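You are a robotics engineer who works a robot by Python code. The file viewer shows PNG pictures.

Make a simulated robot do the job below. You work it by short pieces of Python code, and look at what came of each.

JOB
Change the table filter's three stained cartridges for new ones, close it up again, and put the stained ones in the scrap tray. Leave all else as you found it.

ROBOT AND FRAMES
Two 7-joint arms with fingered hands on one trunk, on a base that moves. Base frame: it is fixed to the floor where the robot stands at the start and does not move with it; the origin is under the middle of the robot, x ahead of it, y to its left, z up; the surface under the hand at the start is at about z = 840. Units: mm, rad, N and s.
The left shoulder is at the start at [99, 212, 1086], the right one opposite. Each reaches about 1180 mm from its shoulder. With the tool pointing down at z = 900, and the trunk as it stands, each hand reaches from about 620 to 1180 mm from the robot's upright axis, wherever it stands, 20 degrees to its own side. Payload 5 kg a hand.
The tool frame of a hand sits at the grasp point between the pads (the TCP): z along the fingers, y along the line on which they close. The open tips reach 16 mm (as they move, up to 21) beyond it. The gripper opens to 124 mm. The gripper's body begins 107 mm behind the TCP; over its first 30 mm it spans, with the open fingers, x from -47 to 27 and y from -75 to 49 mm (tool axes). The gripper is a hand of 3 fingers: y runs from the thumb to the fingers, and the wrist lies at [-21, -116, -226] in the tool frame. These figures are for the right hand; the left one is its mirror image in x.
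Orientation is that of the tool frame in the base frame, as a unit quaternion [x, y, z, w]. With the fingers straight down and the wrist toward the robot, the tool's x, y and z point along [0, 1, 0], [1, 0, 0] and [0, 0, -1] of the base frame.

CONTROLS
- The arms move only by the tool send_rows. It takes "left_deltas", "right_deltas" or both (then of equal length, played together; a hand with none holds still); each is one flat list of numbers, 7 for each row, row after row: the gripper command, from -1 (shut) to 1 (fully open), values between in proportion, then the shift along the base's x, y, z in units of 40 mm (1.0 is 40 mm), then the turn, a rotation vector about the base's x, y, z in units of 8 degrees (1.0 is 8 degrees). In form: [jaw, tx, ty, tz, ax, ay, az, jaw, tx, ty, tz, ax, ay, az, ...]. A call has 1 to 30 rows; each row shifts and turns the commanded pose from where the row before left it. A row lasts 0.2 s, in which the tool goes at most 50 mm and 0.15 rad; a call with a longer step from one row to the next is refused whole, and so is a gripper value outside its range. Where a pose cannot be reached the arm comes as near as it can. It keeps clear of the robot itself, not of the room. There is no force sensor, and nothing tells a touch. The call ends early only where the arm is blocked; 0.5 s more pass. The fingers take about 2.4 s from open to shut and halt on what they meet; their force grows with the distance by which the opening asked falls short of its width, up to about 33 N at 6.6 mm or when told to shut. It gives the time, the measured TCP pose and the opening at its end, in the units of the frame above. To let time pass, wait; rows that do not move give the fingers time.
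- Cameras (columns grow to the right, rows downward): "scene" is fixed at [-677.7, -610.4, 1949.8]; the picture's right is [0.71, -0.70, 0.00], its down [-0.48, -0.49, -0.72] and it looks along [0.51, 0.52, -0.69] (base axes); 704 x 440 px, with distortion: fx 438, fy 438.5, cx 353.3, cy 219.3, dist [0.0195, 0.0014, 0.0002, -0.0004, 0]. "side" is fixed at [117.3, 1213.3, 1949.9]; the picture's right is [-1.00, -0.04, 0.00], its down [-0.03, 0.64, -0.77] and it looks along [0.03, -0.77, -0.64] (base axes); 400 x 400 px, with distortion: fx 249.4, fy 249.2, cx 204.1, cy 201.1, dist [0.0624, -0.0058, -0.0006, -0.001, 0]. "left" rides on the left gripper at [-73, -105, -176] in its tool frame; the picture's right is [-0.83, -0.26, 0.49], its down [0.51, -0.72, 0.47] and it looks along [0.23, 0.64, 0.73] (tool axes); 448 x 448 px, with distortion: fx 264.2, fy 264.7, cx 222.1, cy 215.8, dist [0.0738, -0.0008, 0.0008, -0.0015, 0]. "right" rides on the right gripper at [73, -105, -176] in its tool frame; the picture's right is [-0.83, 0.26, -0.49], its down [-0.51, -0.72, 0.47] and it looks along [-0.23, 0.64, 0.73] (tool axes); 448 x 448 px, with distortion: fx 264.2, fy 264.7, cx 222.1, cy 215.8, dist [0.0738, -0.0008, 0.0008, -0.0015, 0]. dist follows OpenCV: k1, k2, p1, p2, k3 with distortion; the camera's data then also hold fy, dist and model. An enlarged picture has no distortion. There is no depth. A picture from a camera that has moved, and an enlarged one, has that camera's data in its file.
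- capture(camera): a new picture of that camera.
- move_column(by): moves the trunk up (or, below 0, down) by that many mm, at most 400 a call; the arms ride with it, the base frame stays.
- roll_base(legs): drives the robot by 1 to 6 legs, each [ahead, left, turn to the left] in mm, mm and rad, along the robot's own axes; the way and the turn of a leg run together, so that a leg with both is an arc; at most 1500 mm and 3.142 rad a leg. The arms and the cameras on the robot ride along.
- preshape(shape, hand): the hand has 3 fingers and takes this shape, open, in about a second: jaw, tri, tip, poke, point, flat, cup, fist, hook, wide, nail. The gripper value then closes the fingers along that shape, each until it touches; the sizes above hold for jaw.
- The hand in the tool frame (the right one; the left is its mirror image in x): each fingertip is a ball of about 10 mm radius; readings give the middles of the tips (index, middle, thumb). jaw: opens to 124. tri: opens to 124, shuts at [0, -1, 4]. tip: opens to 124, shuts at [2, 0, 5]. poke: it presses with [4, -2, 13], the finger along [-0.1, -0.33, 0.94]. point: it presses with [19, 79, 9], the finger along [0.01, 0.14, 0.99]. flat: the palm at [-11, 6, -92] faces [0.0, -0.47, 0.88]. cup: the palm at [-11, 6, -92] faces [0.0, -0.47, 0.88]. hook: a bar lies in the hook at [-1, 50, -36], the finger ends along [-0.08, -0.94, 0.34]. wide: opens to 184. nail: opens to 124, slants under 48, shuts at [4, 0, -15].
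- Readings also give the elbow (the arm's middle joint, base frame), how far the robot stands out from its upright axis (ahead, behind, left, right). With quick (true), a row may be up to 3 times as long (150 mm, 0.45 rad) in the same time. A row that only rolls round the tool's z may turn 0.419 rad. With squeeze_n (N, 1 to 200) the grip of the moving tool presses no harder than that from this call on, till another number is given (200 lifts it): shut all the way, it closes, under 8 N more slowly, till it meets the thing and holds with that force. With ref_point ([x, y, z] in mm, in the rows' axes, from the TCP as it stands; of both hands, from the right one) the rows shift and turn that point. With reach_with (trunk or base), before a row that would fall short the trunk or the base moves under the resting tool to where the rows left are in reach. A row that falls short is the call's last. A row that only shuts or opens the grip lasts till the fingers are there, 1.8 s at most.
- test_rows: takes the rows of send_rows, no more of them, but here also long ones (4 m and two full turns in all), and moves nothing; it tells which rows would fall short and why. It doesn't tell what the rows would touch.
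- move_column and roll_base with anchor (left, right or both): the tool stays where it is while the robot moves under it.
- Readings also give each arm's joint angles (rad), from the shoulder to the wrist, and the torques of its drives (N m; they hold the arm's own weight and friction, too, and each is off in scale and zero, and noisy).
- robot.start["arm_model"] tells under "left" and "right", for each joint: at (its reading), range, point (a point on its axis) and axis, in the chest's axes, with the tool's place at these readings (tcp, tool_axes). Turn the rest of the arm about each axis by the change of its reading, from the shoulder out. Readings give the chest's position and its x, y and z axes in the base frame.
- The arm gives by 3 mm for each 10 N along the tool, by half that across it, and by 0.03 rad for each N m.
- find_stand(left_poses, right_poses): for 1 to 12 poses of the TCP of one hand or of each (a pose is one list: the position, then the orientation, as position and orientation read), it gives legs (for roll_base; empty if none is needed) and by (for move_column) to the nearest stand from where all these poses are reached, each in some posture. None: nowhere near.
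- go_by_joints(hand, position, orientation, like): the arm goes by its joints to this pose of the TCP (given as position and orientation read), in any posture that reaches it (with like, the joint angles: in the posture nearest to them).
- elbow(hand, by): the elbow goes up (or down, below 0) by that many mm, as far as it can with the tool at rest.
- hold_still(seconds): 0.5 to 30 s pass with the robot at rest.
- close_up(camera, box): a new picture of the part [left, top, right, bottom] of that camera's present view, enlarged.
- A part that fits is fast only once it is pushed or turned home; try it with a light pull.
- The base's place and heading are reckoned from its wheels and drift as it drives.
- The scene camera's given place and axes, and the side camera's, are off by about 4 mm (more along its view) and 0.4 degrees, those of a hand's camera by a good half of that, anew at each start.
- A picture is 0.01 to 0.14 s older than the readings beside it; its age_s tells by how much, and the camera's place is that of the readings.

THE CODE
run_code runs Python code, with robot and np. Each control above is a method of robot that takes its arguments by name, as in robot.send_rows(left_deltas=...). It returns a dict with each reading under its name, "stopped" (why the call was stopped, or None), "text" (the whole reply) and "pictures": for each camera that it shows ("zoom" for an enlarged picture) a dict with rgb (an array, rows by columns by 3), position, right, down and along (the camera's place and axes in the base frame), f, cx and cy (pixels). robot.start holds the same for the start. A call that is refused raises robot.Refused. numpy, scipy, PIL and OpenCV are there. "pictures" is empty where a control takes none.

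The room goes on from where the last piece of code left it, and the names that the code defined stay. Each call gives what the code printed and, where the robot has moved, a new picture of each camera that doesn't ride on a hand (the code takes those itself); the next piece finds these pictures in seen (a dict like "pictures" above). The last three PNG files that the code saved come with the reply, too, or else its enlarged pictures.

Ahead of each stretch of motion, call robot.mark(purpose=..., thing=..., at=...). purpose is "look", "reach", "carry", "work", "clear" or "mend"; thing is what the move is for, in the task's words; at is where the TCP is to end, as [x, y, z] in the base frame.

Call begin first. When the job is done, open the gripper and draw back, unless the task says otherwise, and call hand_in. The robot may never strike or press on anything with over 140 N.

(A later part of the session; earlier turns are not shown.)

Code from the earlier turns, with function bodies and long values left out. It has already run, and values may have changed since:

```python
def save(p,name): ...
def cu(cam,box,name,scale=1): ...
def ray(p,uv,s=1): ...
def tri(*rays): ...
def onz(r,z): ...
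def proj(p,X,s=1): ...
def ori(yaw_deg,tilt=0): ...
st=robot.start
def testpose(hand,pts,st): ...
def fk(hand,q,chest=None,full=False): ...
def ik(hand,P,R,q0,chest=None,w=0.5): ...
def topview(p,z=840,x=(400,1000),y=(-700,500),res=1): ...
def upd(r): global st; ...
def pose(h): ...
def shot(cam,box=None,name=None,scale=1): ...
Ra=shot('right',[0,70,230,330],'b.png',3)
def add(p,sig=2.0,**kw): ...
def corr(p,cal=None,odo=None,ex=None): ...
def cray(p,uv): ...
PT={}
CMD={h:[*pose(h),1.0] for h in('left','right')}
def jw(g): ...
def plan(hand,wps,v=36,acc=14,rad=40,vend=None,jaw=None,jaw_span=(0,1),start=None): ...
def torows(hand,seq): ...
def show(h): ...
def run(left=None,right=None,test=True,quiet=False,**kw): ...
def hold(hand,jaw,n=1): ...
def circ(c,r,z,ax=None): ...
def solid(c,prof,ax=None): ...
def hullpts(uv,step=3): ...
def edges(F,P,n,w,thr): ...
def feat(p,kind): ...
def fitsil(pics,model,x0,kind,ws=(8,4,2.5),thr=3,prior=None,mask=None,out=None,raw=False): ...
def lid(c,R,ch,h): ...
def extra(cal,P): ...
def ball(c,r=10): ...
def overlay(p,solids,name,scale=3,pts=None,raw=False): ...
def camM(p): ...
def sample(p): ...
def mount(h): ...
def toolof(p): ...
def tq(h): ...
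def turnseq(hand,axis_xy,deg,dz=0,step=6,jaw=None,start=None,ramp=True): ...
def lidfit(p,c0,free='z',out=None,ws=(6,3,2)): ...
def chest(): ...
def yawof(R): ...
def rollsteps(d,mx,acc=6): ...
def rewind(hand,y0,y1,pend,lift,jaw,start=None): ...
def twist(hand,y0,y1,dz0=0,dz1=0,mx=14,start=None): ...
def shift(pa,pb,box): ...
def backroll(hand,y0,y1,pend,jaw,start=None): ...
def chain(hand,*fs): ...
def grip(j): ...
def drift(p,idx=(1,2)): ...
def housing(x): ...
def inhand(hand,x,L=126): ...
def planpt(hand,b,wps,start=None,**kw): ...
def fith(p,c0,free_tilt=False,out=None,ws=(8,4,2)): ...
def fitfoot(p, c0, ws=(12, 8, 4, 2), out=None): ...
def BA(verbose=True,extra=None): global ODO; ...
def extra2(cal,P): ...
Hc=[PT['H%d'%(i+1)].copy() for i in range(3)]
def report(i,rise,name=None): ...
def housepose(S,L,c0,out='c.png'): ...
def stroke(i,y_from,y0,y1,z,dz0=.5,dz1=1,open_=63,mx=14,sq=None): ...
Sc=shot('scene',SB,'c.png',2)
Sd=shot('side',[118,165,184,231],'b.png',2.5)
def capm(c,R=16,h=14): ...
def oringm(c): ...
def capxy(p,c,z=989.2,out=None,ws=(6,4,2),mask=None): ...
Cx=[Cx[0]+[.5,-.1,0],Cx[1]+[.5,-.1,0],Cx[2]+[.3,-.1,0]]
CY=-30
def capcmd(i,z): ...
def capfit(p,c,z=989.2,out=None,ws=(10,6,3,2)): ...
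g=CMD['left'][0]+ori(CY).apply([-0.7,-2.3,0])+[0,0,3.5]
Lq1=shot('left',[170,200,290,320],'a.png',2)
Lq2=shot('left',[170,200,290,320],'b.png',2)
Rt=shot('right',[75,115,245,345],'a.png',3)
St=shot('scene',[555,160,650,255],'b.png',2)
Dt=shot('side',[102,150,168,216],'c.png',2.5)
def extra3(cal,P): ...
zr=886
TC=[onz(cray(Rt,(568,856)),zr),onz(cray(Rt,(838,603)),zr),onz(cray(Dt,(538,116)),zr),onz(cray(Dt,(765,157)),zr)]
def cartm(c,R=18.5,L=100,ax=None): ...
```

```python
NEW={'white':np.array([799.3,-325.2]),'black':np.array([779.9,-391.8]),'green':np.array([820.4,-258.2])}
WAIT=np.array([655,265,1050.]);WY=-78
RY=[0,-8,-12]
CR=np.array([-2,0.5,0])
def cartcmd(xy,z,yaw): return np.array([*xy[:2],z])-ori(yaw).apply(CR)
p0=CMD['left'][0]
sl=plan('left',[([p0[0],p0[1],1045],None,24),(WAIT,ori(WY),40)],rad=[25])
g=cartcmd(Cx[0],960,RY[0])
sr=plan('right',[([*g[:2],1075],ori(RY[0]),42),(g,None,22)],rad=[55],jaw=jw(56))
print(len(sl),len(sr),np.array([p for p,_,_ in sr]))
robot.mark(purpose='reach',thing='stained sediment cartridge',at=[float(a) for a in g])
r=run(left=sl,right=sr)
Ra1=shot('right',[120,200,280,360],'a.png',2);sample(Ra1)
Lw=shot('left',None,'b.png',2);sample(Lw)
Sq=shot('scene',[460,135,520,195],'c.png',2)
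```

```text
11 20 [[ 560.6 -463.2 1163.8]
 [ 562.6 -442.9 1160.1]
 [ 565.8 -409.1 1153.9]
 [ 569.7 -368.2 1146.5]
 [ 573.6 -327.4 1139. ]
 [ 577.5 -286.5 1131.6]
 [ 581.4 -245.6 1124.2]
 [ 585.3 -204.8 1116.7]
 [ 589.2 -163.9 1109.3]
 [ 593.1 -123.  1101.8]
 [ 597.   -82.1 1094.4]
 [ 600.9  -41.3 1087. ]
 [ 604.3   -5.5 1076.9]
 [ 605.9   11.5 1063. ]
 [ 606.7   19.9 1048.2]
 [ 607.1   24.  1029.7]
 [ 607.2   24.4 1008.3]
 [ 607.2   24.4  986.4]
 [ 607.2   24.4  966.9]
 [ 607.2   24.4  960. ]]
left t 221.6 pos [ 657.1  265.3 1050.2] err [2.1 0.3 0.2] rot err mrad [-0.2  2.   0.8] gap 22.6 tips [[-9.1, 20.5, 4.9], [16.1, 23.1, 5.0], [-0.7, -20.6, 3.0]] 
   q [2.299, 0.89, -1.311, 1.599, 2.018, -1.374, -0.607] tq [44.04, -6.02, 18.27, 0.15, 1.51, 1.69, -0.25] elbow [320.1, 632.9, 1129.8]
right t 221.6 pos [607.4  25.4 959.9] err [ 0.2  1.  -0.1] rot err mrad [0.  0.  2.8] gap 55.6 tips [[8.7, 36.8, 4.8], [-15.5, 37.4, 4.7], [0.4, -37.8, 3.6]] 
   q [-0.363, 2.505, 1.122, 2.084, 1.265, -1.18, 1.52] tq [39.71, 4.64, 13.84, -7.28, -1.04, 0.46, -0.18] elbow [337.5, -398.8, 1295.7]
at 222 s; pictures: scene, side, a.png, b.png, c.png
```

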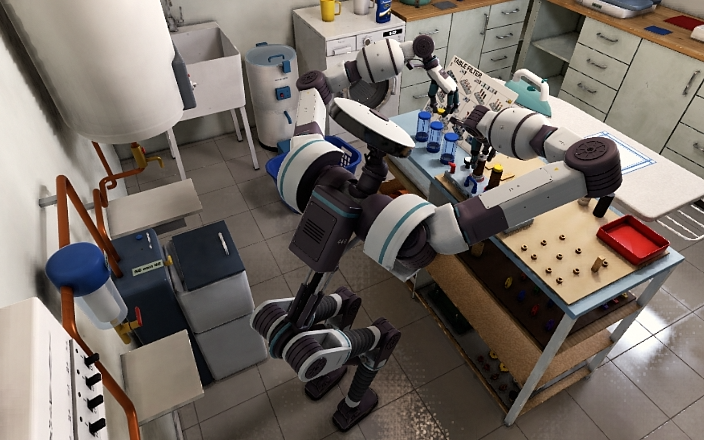

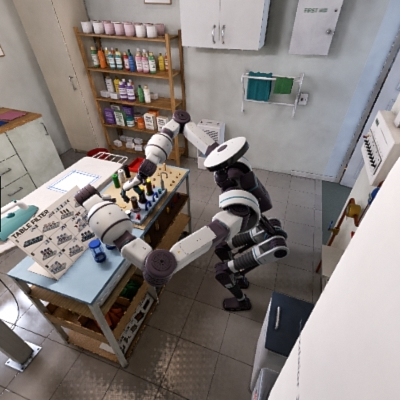

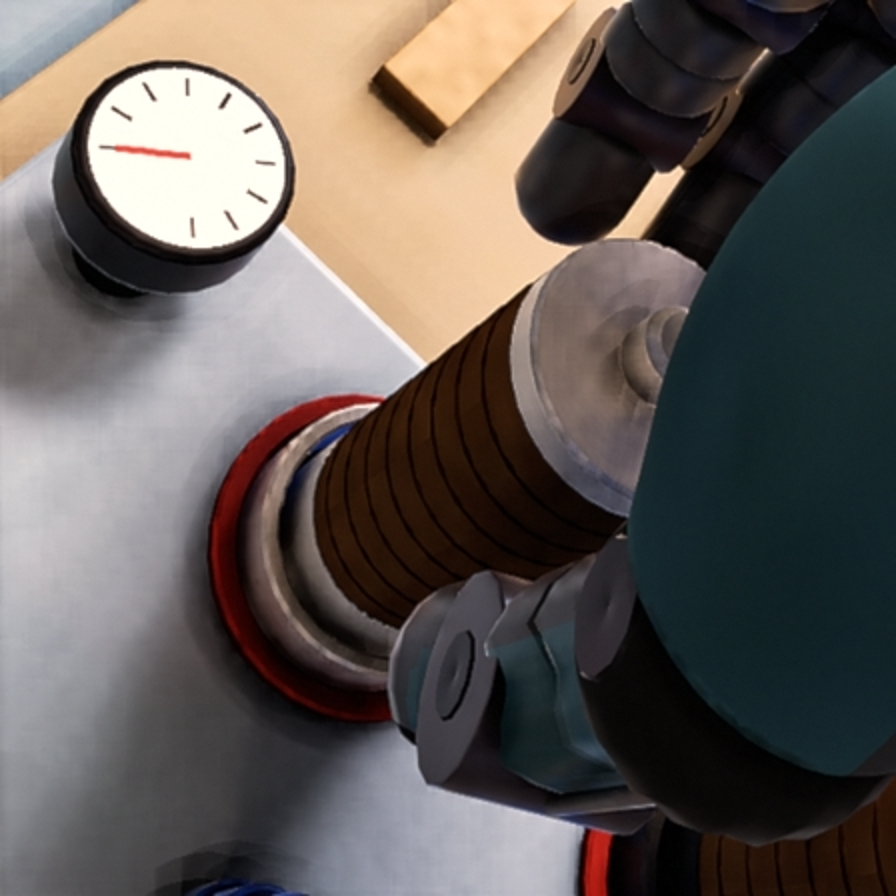

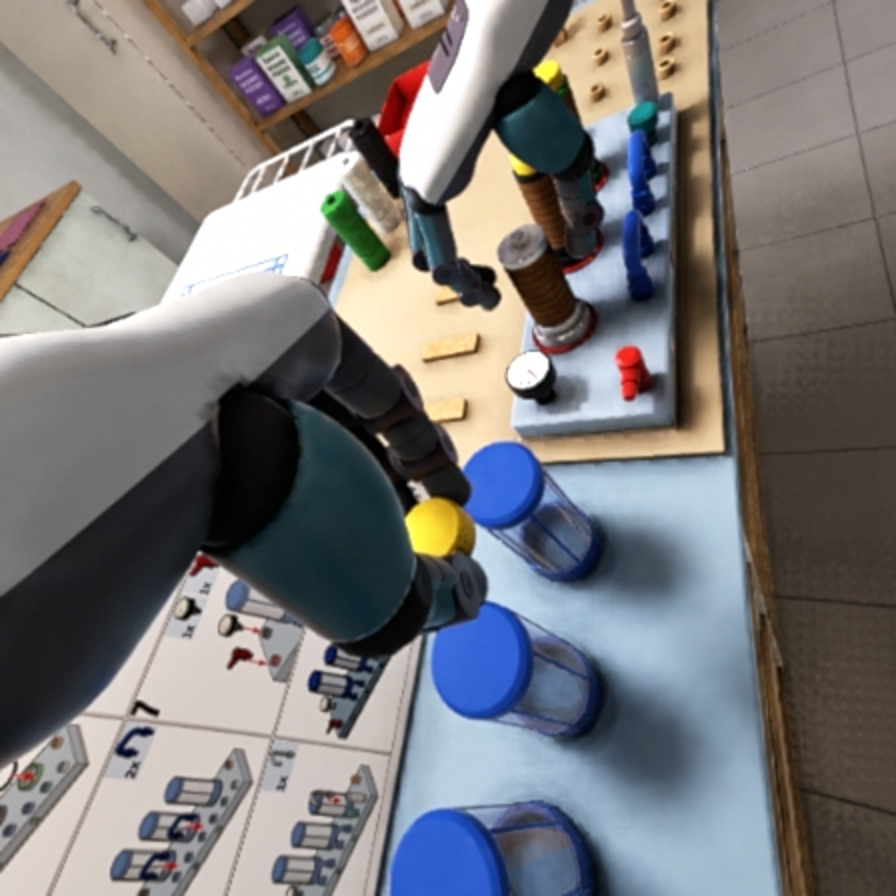

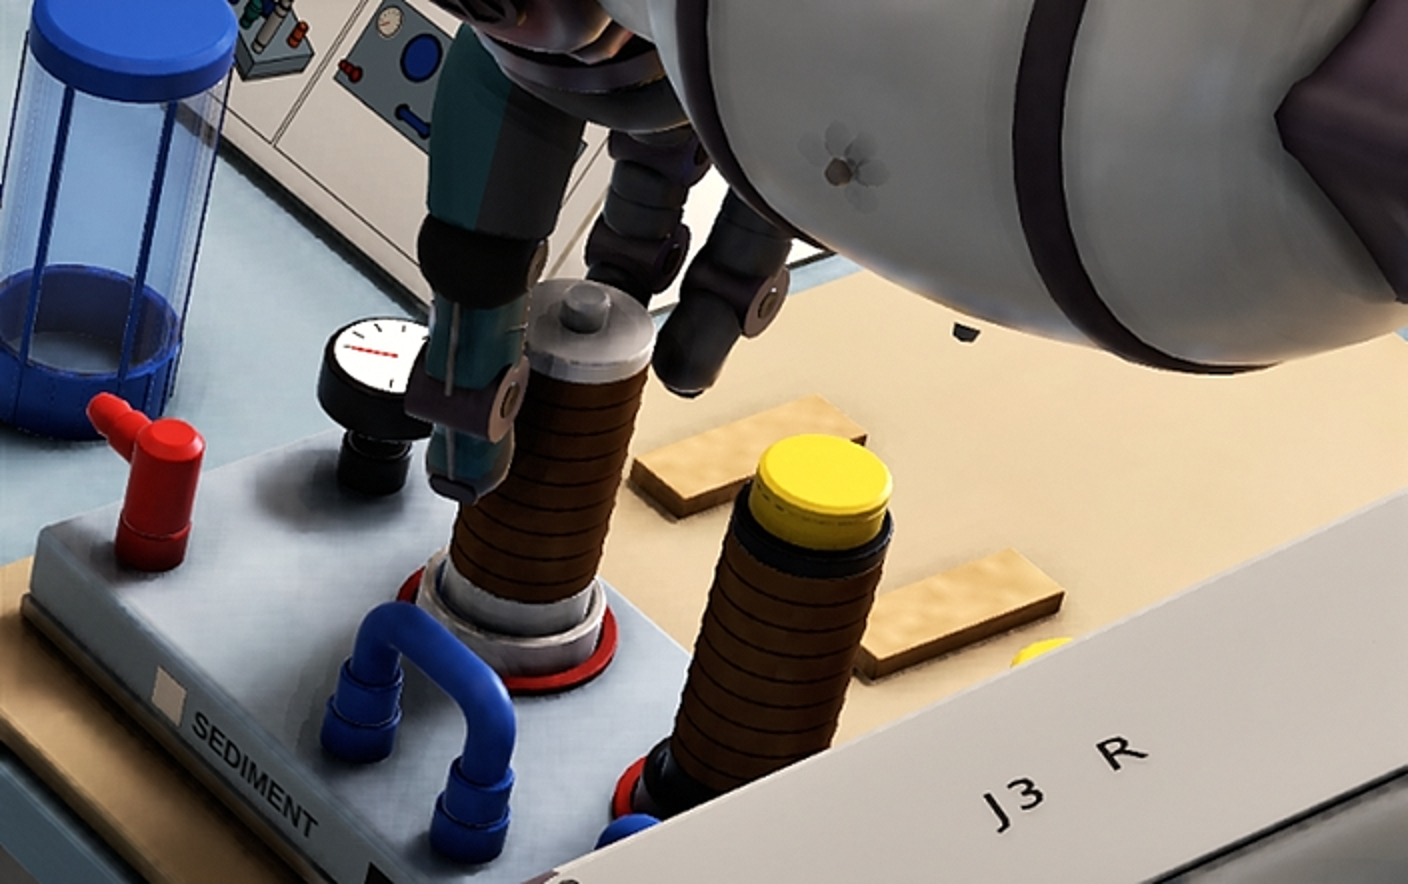

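```python
Lz=shot('left',[195,85,315,205]);
P,R=toolof(Ra1);print(P,pose('right')[0]);tips=pose('right')[0]+R.apply(np.array(st['right_fingertips']))
CT=976.0
def ringm(c,r,z0,z1): return solid(np.r_[c[:2],0],[(r,z0),(r,z1)])
mods=[cartm(np.r_[Cx[0][:2],CT],18.8),ringm(Cx[0],28.5,877,878.5),ringm(Cx[0],23.5,890,890.1),ringm(Cx[0],5.5,976,983)]+[ball(t) for t in tips]
overlay(Ra1,mods,'a.png',2.5);overlay(Lz,mods,'b.png',2.5);overlay(Sq,mods,'c.png',2)
```

```text
[607.5  25.1 960. ] [607.4  25.4 959.9]
at 222 s; pictures: a.png, b.png, c.png
```

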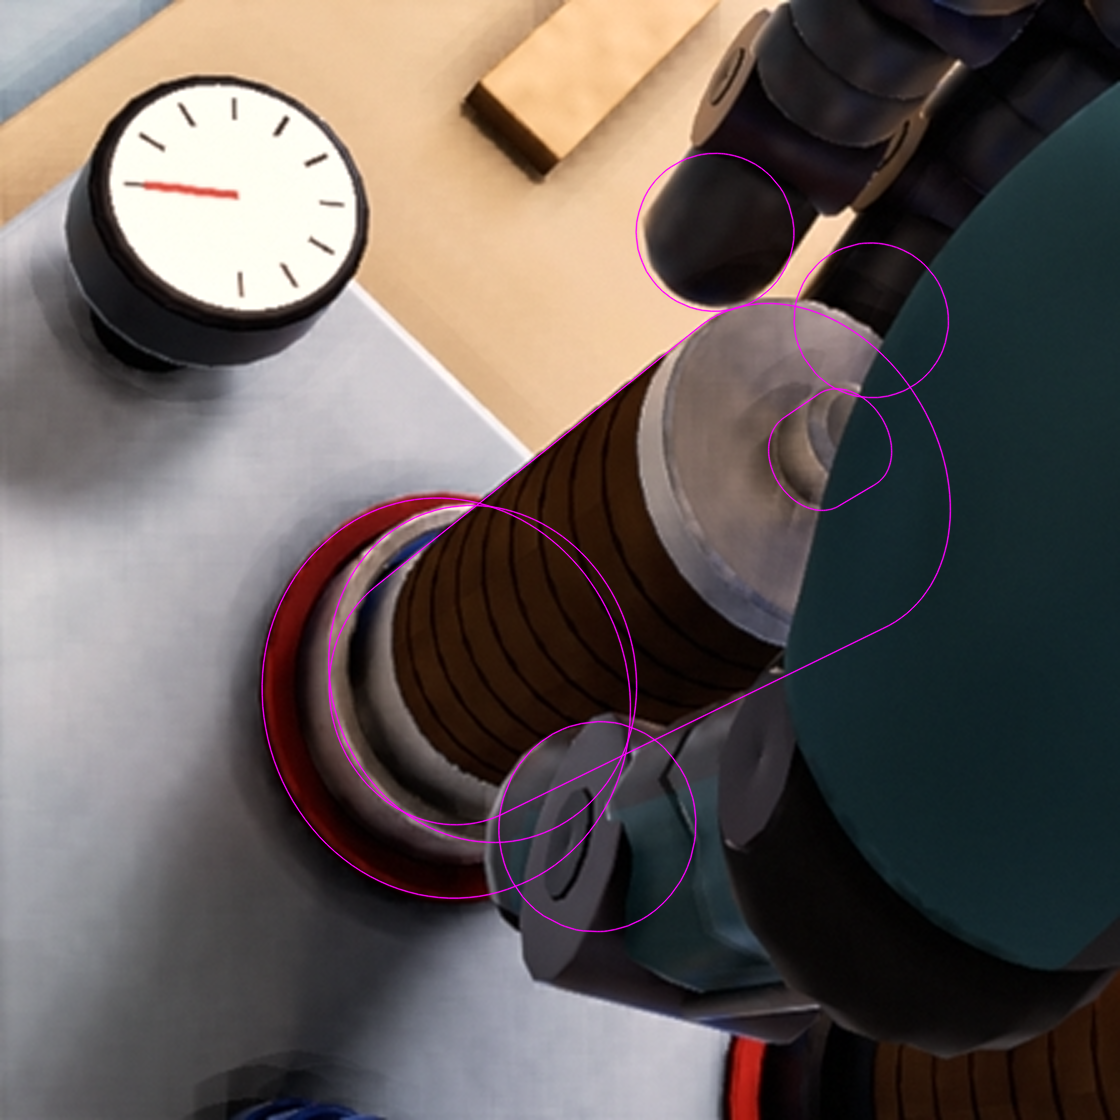

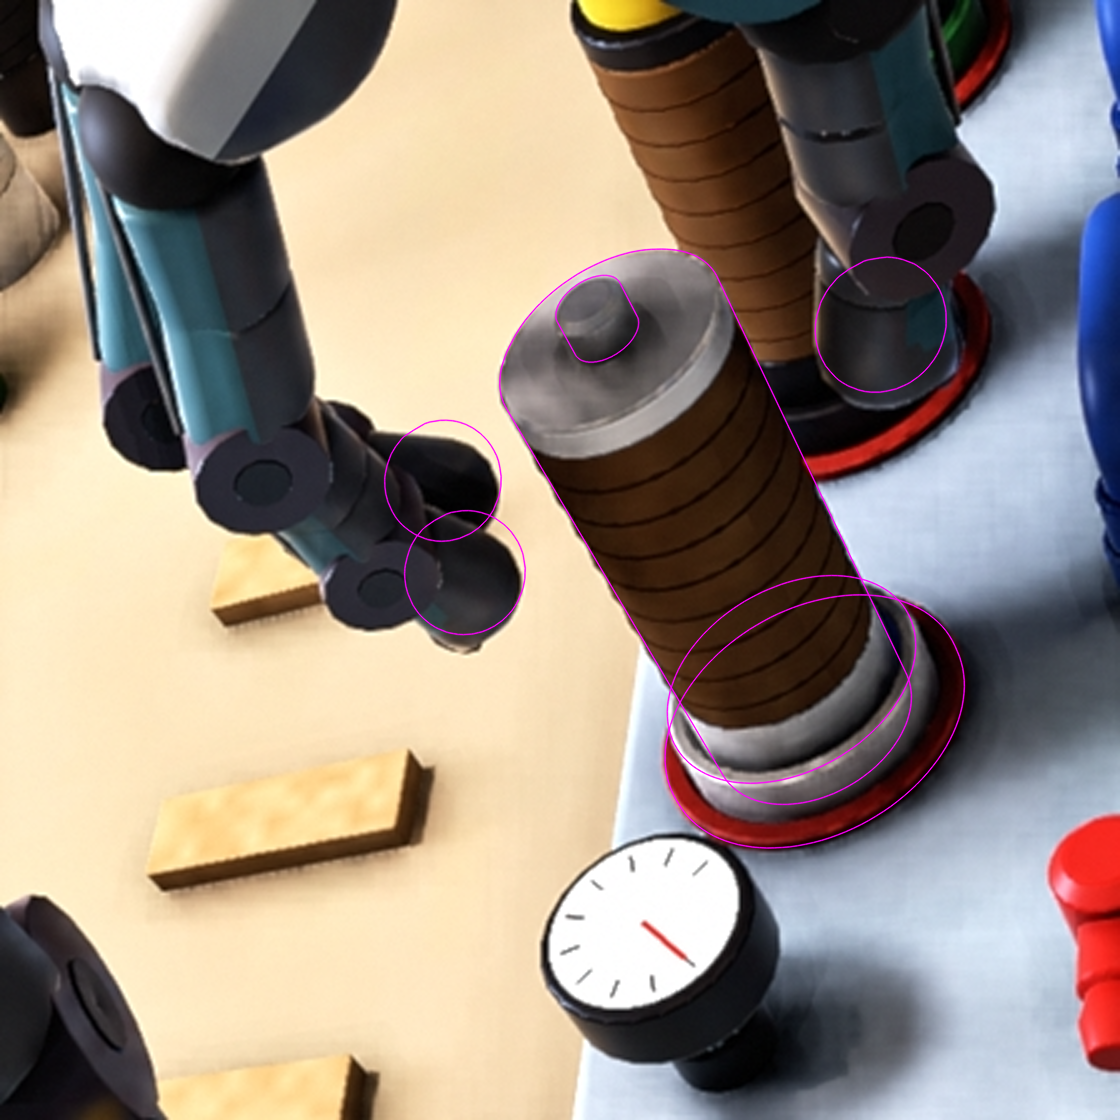

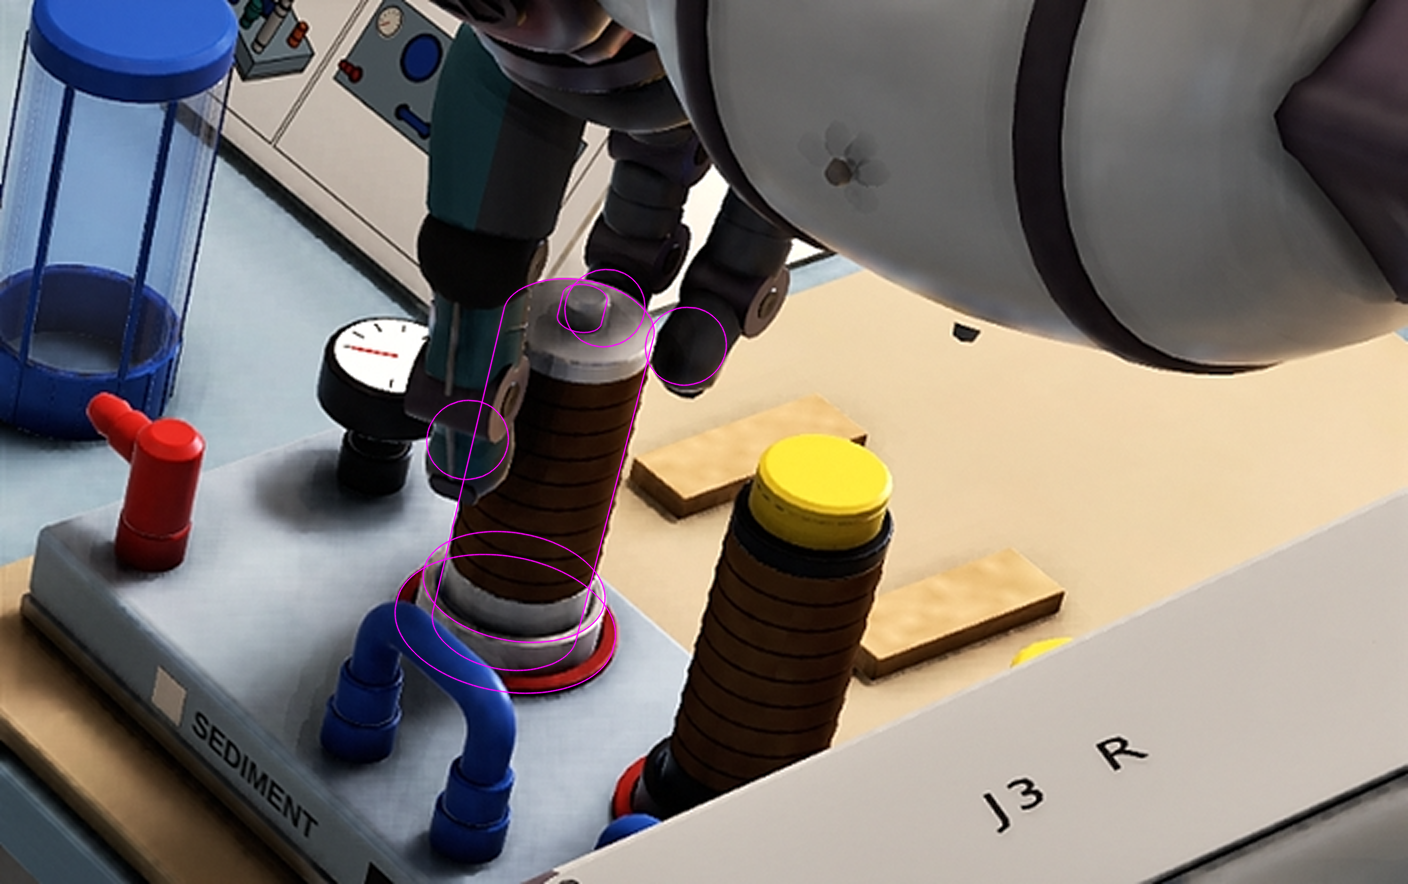

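```python
g=CMD['right'][0].copy();Gc=[g.copy()]
robot.mark(purpose='work',thing='stained sediment cartridge',at=[float(a) for a in g+[0,0,9]])
r=run(right=hold('right',-1)+plan('right',[(g+[0,0,9],None)],v=3,acc=3),squeeze_n=22)
Ra2=shot('right',[120,200,280,360],'a.png',2);sample(Ra2)
Lz2=shot('left',[195,85,315,205],'b.png',2)
```

```text
right t 224.0 pos [608.5  25.6 968.9] err [ 1.3  1.2 -0.1] rot err mrad [0.  0.  2.8] gap 54.9 tips [[8.1, 37.1, 5.5], [-15.5, 37.4, 4.7], [-0.2, -38.9, 4.4]] 
   q [-0.351, 2.505, 1.127, 2.079, 1.283, -1.182, 1.508] tq [40.15, 5.56, 14.46, -7.98, -0.88, 0.47, -0.15] elbow [339.5, -397.7, 1301.6]
at 224 s; pictures: scene, side, a.png, b.png
```

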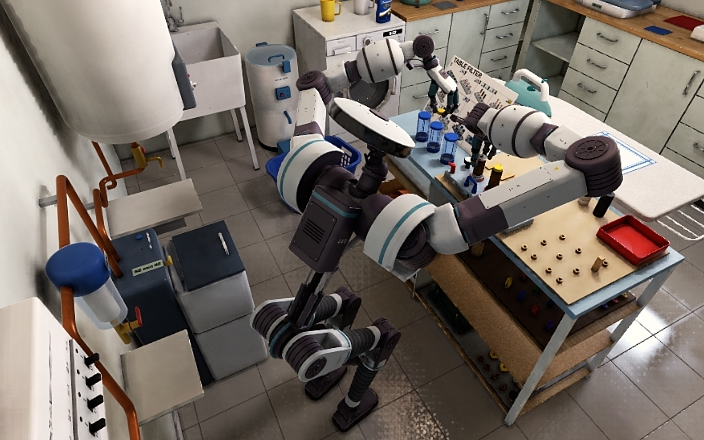

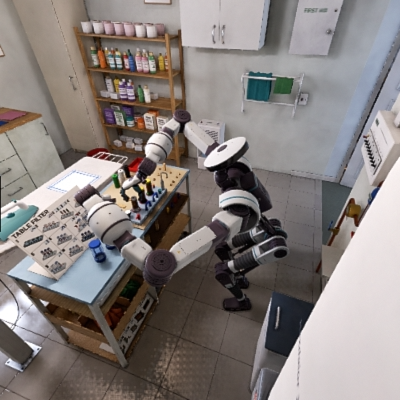

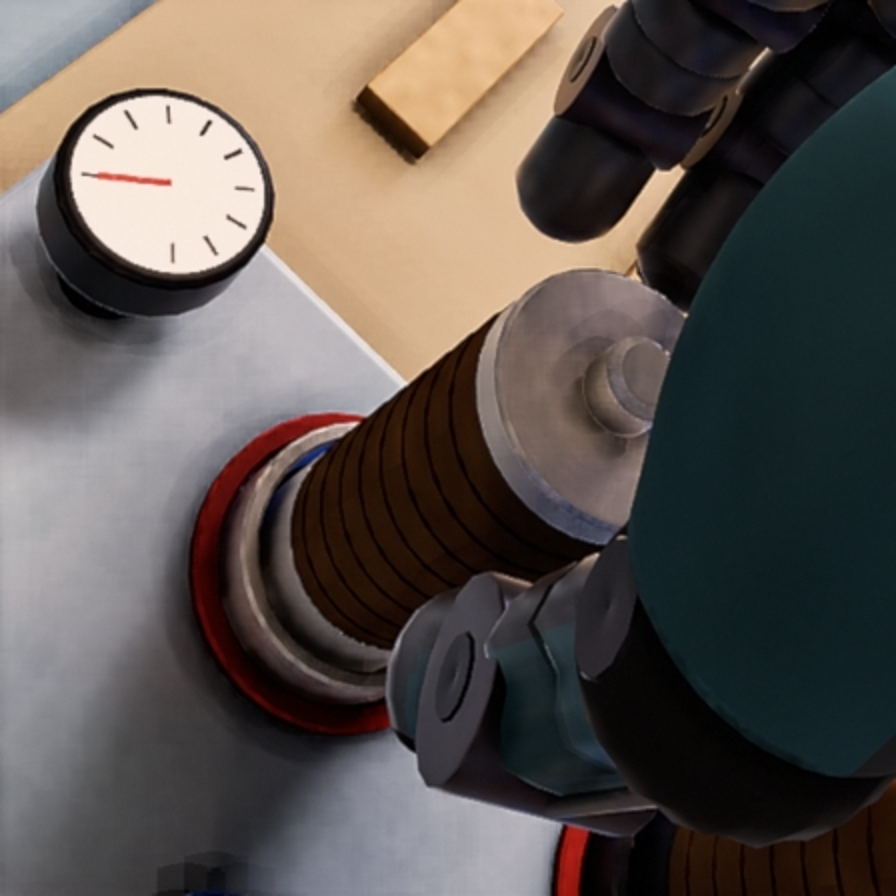

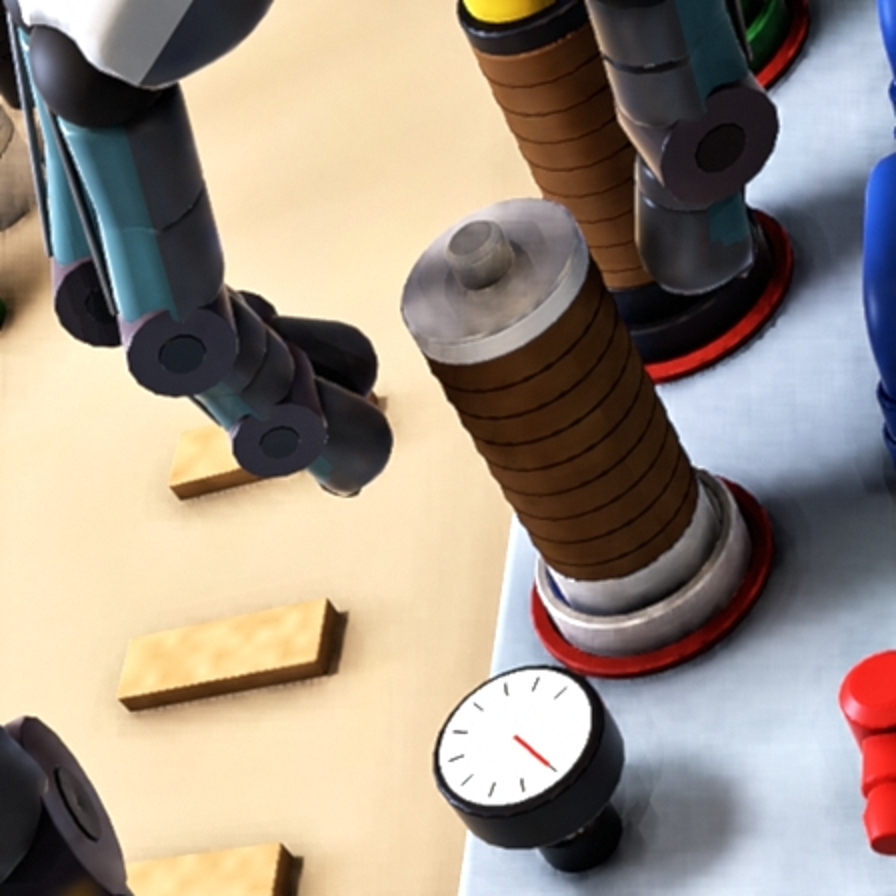

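```python
g=CMD['right'][0].copy()
robot.mark(purpose='work',thing='stained sediment cartridge',at=[float(a) for a in g+[0,0,9]])
s=chain('right',grip(-1),lambda c:plan('right',[(g+[0,0,9],None)],v=3,acc=3,start=c))
print([j for _,_,j in s])
r=run(right=s,squeeze_n=22)
Ra2=shot('right',[120,200,280,360],'a.png',2);sample(Ra2)
Lz2=shot('left',[195,85,315,205],'b.png',2)
```

```text
[-1, -1, -1, -1, -1, -1]
right t 226.4 pos [607.8  23.9 979.8] err [ 0.6 -0.5  1.8] rot err mrad [0.  0.  2.8] gap 29.3 tips [[9.3, 22.3, 4.9], [-14.1, 21.9, 4.7], [0.2, -27.4, 3.1]] 
   q [-0.337, 2.503, 1.133, 2.073, 1.304, -1.185, 1.494] tq [39.82, 4.25, 13.83, -8.71, -1.03, 0.39, -0.21] elbow [337.6, -399.2, 1304.1]
at 226 s; pictures: scene, side, a.png, b.png
```

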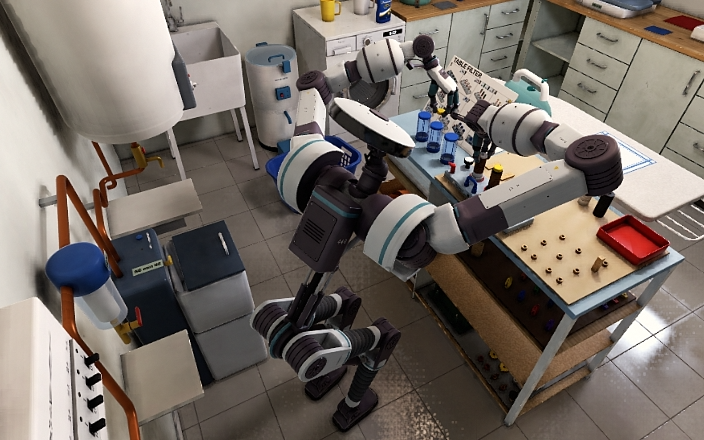

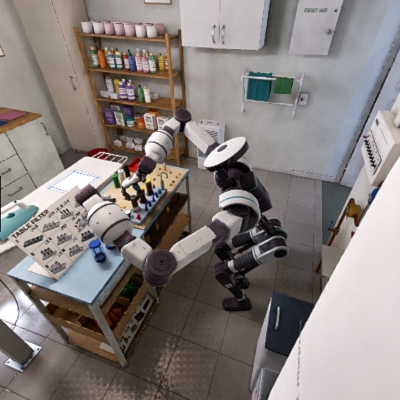

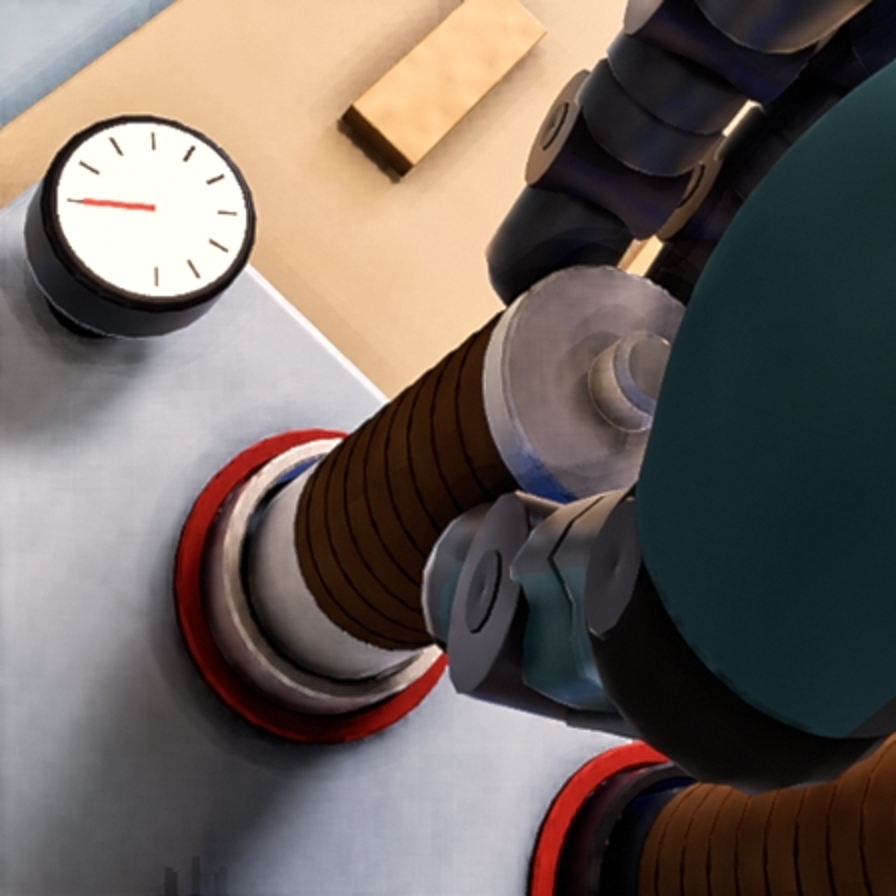

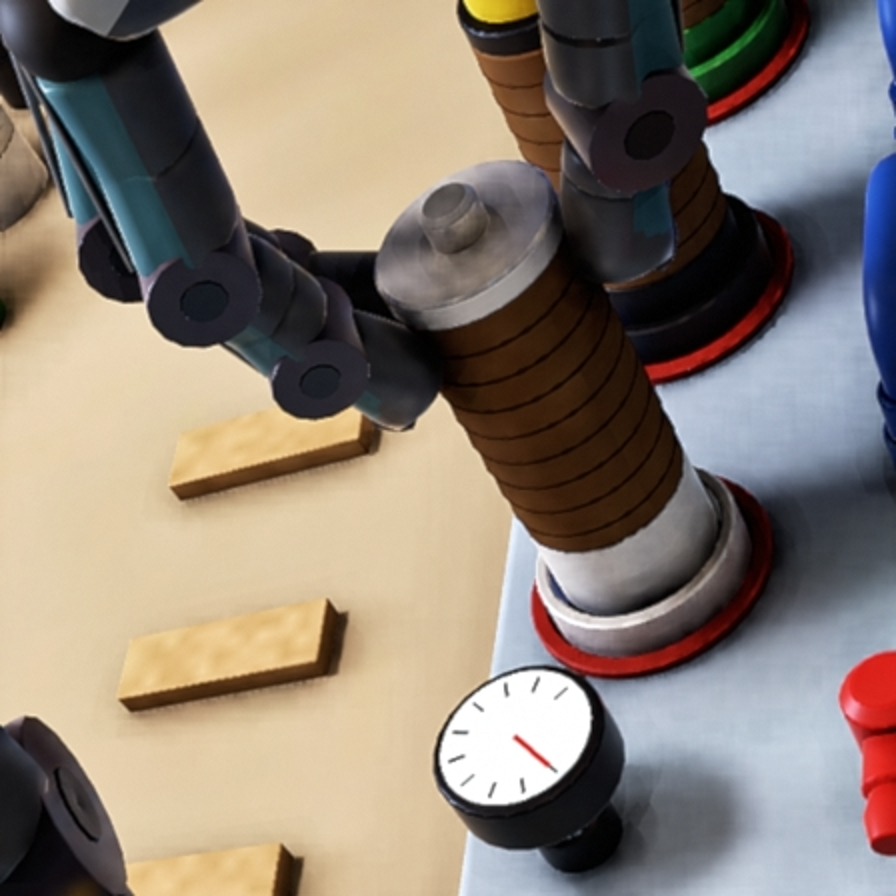

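```python
def cartfit(pics,x0,out=None,kind='rgb',mask=None,ws=(5,3,2),R=19.0,prior=None):
    x,m,n=fitsil(pics,lambda x,_:[cartm(x[:3],R,100,x[3:5]/1000)],x0,kind,ws=ws,out=out,mask=mask,prior=prior or (lambda x:x[3:5]/60));return x,m
TU=np.array([-0.292,-0.956]);TV=np.array([0.956,-0.292]);TCen=np.array([711,-529.])
SPOT=[TCen+44*TU-16*TV,TCen-44*TU-16*TV,TCen+20*TV]
bc=np.array([-2,-0.5,93.0])
p0=CMD['right'][0]+CMD['right'][1].apply(bc)
s=planpt('right',bc,[([*p0[:2],925],None,16),([700,-10,935],None,30),([690,-330,935],ori(-12),42),([*SPOT[0],935],ori(-17),42),([*SPOT[0],866],None,24),([*SPOT[0],848],None,7)],rad=[18,60,80,35,6])
print(len(s),np.array([p+R.apply(bc) for p,R,j in s]))
robot.mark(purpose='carry',thing='stained sediment cartridge',at=[float(a) for a in s[-1][0]])
r=run(right=s)
Rb=shot('right',[100,180,300,380],'a.png',2);sample(Rb)
Lz3=shot('left',[235,120,305,190],'b.png',2.5)
Sq=shot('scene',[460,140,520,200],'c.png',2)
```

```text
27 [[ 606.7   22.4  891.6]
 [ 606.7   22.4  907. ]
 [ 609.8   21.3  919.5]
 [ 623.9   16.4  926.8]
 [ 651.2    6.9  929.8]
 [ 675.1   -5.   932.3]
 [ 690.8  -23.1  934.1]
 [ 698.5  -55.1  935. ]
 [ 697.3  -95.8  935. ]
 [ 696.  -136.7  935. ]
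 [ 694.8 -177.5  935. ]
 [ 693.5 -218.3  935. ]
 [ 692.2 -259.1  935. ]
 [ 690.9 -300.   935. ]
 [ 689.7 -340.8  935. ]
 [ 688.4 -381.6  935. ]
 [ 687.2 -422.5  935. ]
 [ 686.  -463.3  935. ]
 [ 684.7 -504.1  935. ]
 [ 683.6 -542.4  934.1]
 [ 683.  -560.   923.8]
 [ 682.9 -566.1  906.6]
 [ 682.9 -566.4  883.6]
 [ 682.9 -566.4  867. ]
 [ 682.9 -566.4  859.8]
 [ 682.9 -566.4  853. ]
 [ 682.9 -566.4  848. ]]
right t 232.3 pos [ 685.4 -564.4  942.6] err [1.5 0.2 1.6] rot err mrad [-2.  -4.   1.3] gap 28.3 tips [[8.5, 21.4, 5.0], [-15.7, 22.2, 3.9], [0.0, -26.3, 3.5]] 
   q [-0.293, 1.824, 0.946, 1.55, 1.384, -1.012, 0.576] tq [29.35, 26.68, 15.87, -4.43, -0.36, 0.92, -0.18] elbow [126.7, -597.2, 1160.0]
at 232 s; pictures: scene, side, a.png, b.png, c.png
```

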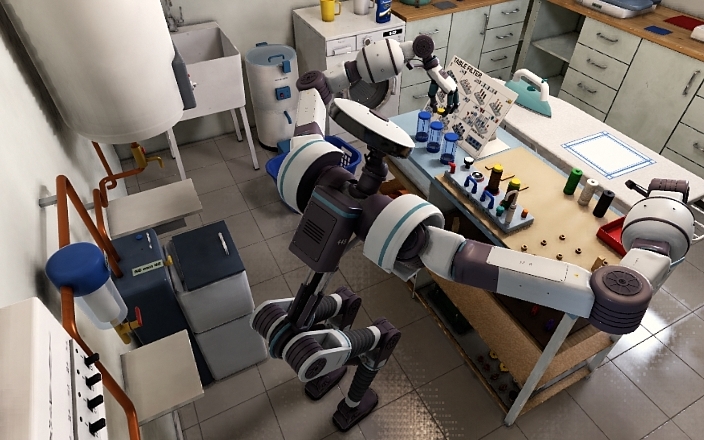

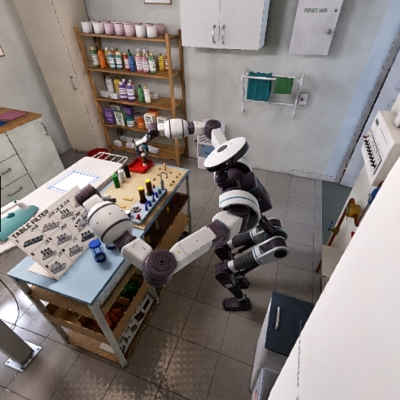

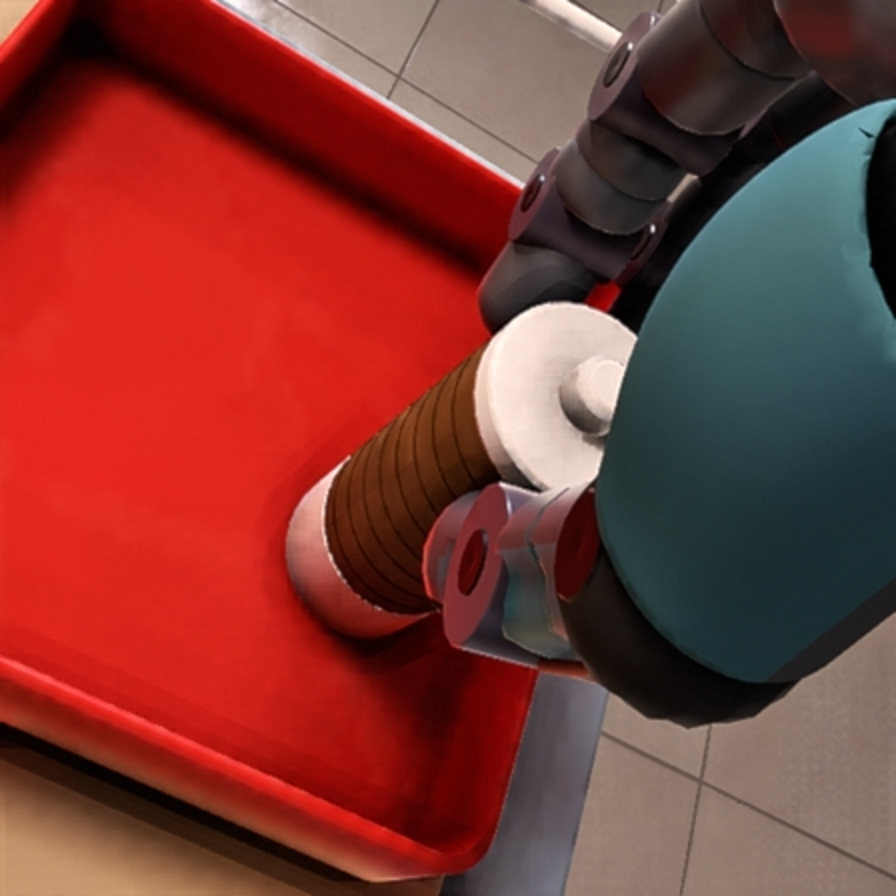

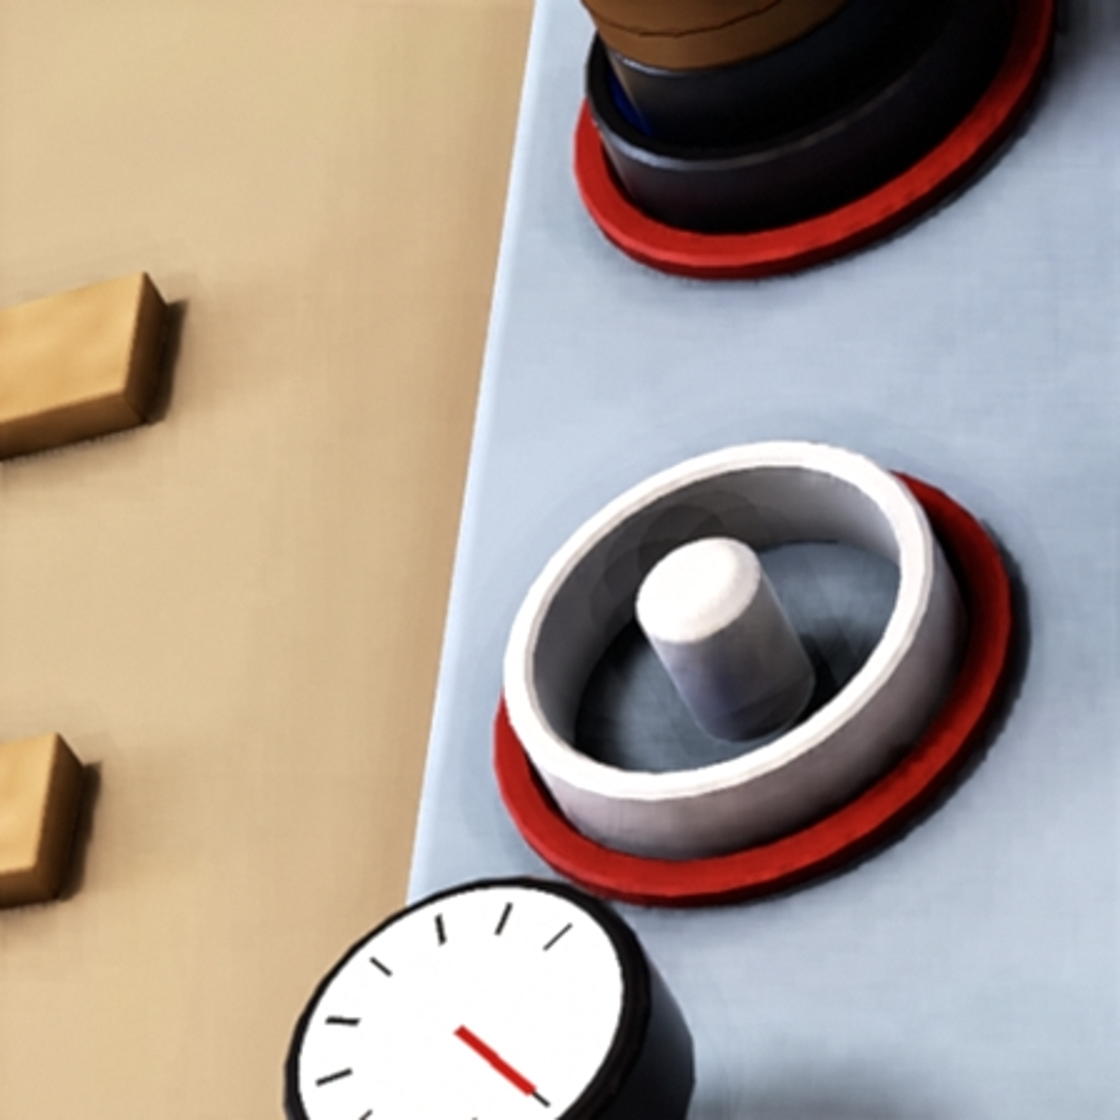

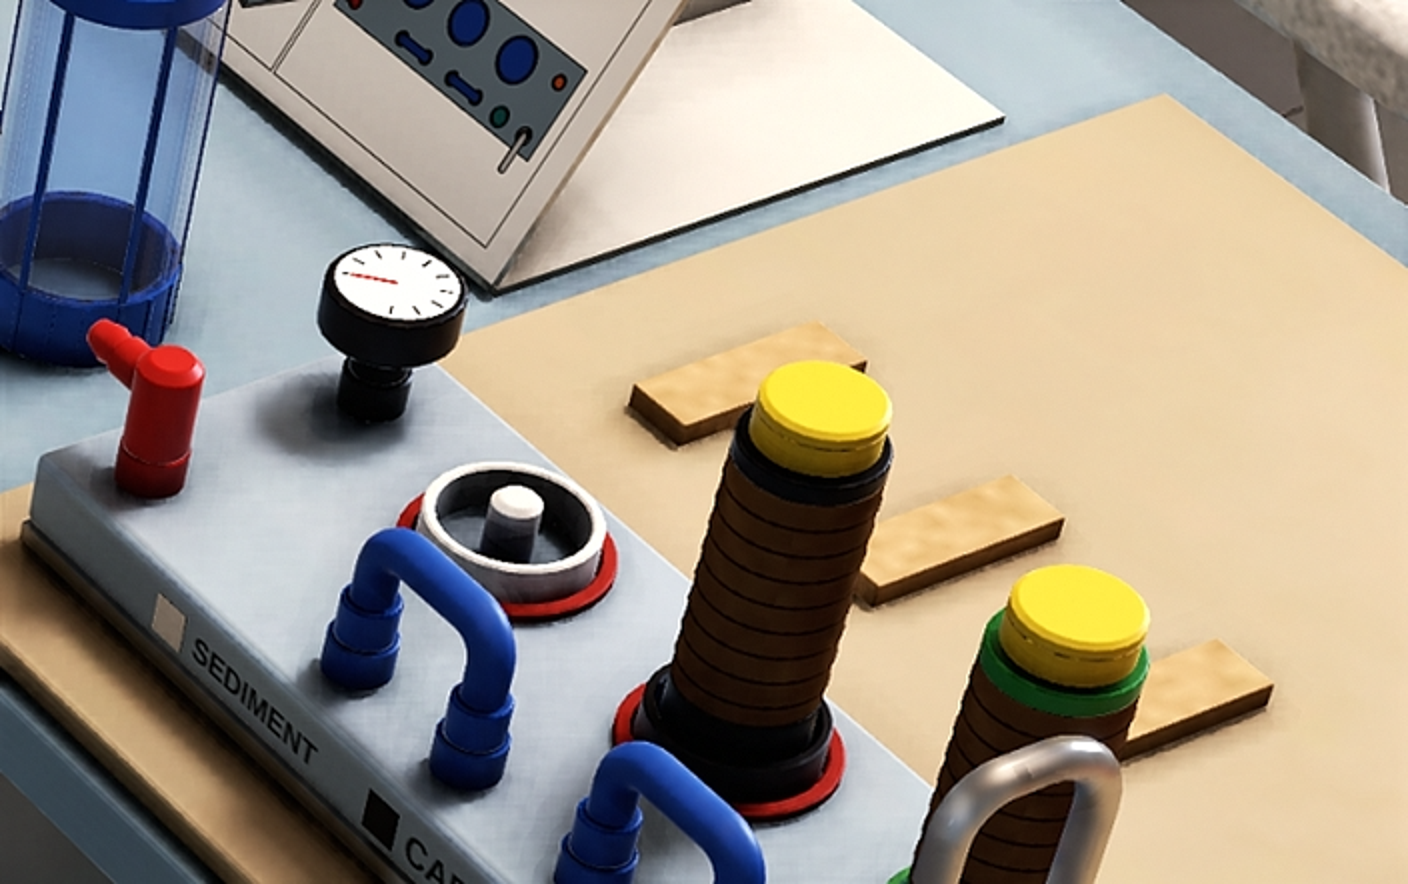

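```python
CR=np.array([-3,1.3,0]);OFFR=np.array([0.7,0.3,0.6])
def cartcmd(xy,z,yaw): return np.array([*xy[:2],z])-ori(yaw).apply(CR)-OFFR
p0=CMD['right'][0];g=cartcmd(NEW['white'],929,-15)
robot.mark(purpose='reach',thing='new white sediment cartridge',at=[float(a) for a in g])
s=chain('right',grip(jw(54)),lambda c:plan('right',[([p0[0],p0[1],1000],None,26),([*g[:2],1000],ori(-15),40),(g,None,18)],rad=[25,25],start=c))
r=run(right=s)
Rn=shot('right',[120,200,280,360],None,2);sample(Rn)
Dn=shot('side',[102,150,168,216],None,2.5)
P,R=toolof(Rn);tips=pose('right')[0]+R.apply(np.array(st['right_fingertips']))
mods=[cartm(np.r_[NEW['white'],945.7],18.8),ringm(NEW['white'],5.5,945.7,952.7)]+[ball(t) for t in tips]
overlay(Rn,mods,'a.png',2.5);overlay(Dn,mods,'b.png',2.5);print(P)
```

```text
right t 237.2 pos [ 802.2 -320.9  929.1] err [4.1 1.4 0.7] rot err mrad [ 1.2 -1.6  0.8] gap 52.8 tips [[8.6, 36.3, 5.3], [-16.5, 35.8, 5.2], [-0.1, -38.7, 2.7]] 
   q [-0.452, 2.234, 0.99, 1.534, 1.34, -0.979, 0.986] tq [43.68, 12.76, 15.82, -6.25, -0.74, 0.95, -0.11] elbow [285.9, -498.3, 1218.9]
[ 801.8 -322.2  930.4]
at 237 s; pictures: scene, side, a.png, b.png
```

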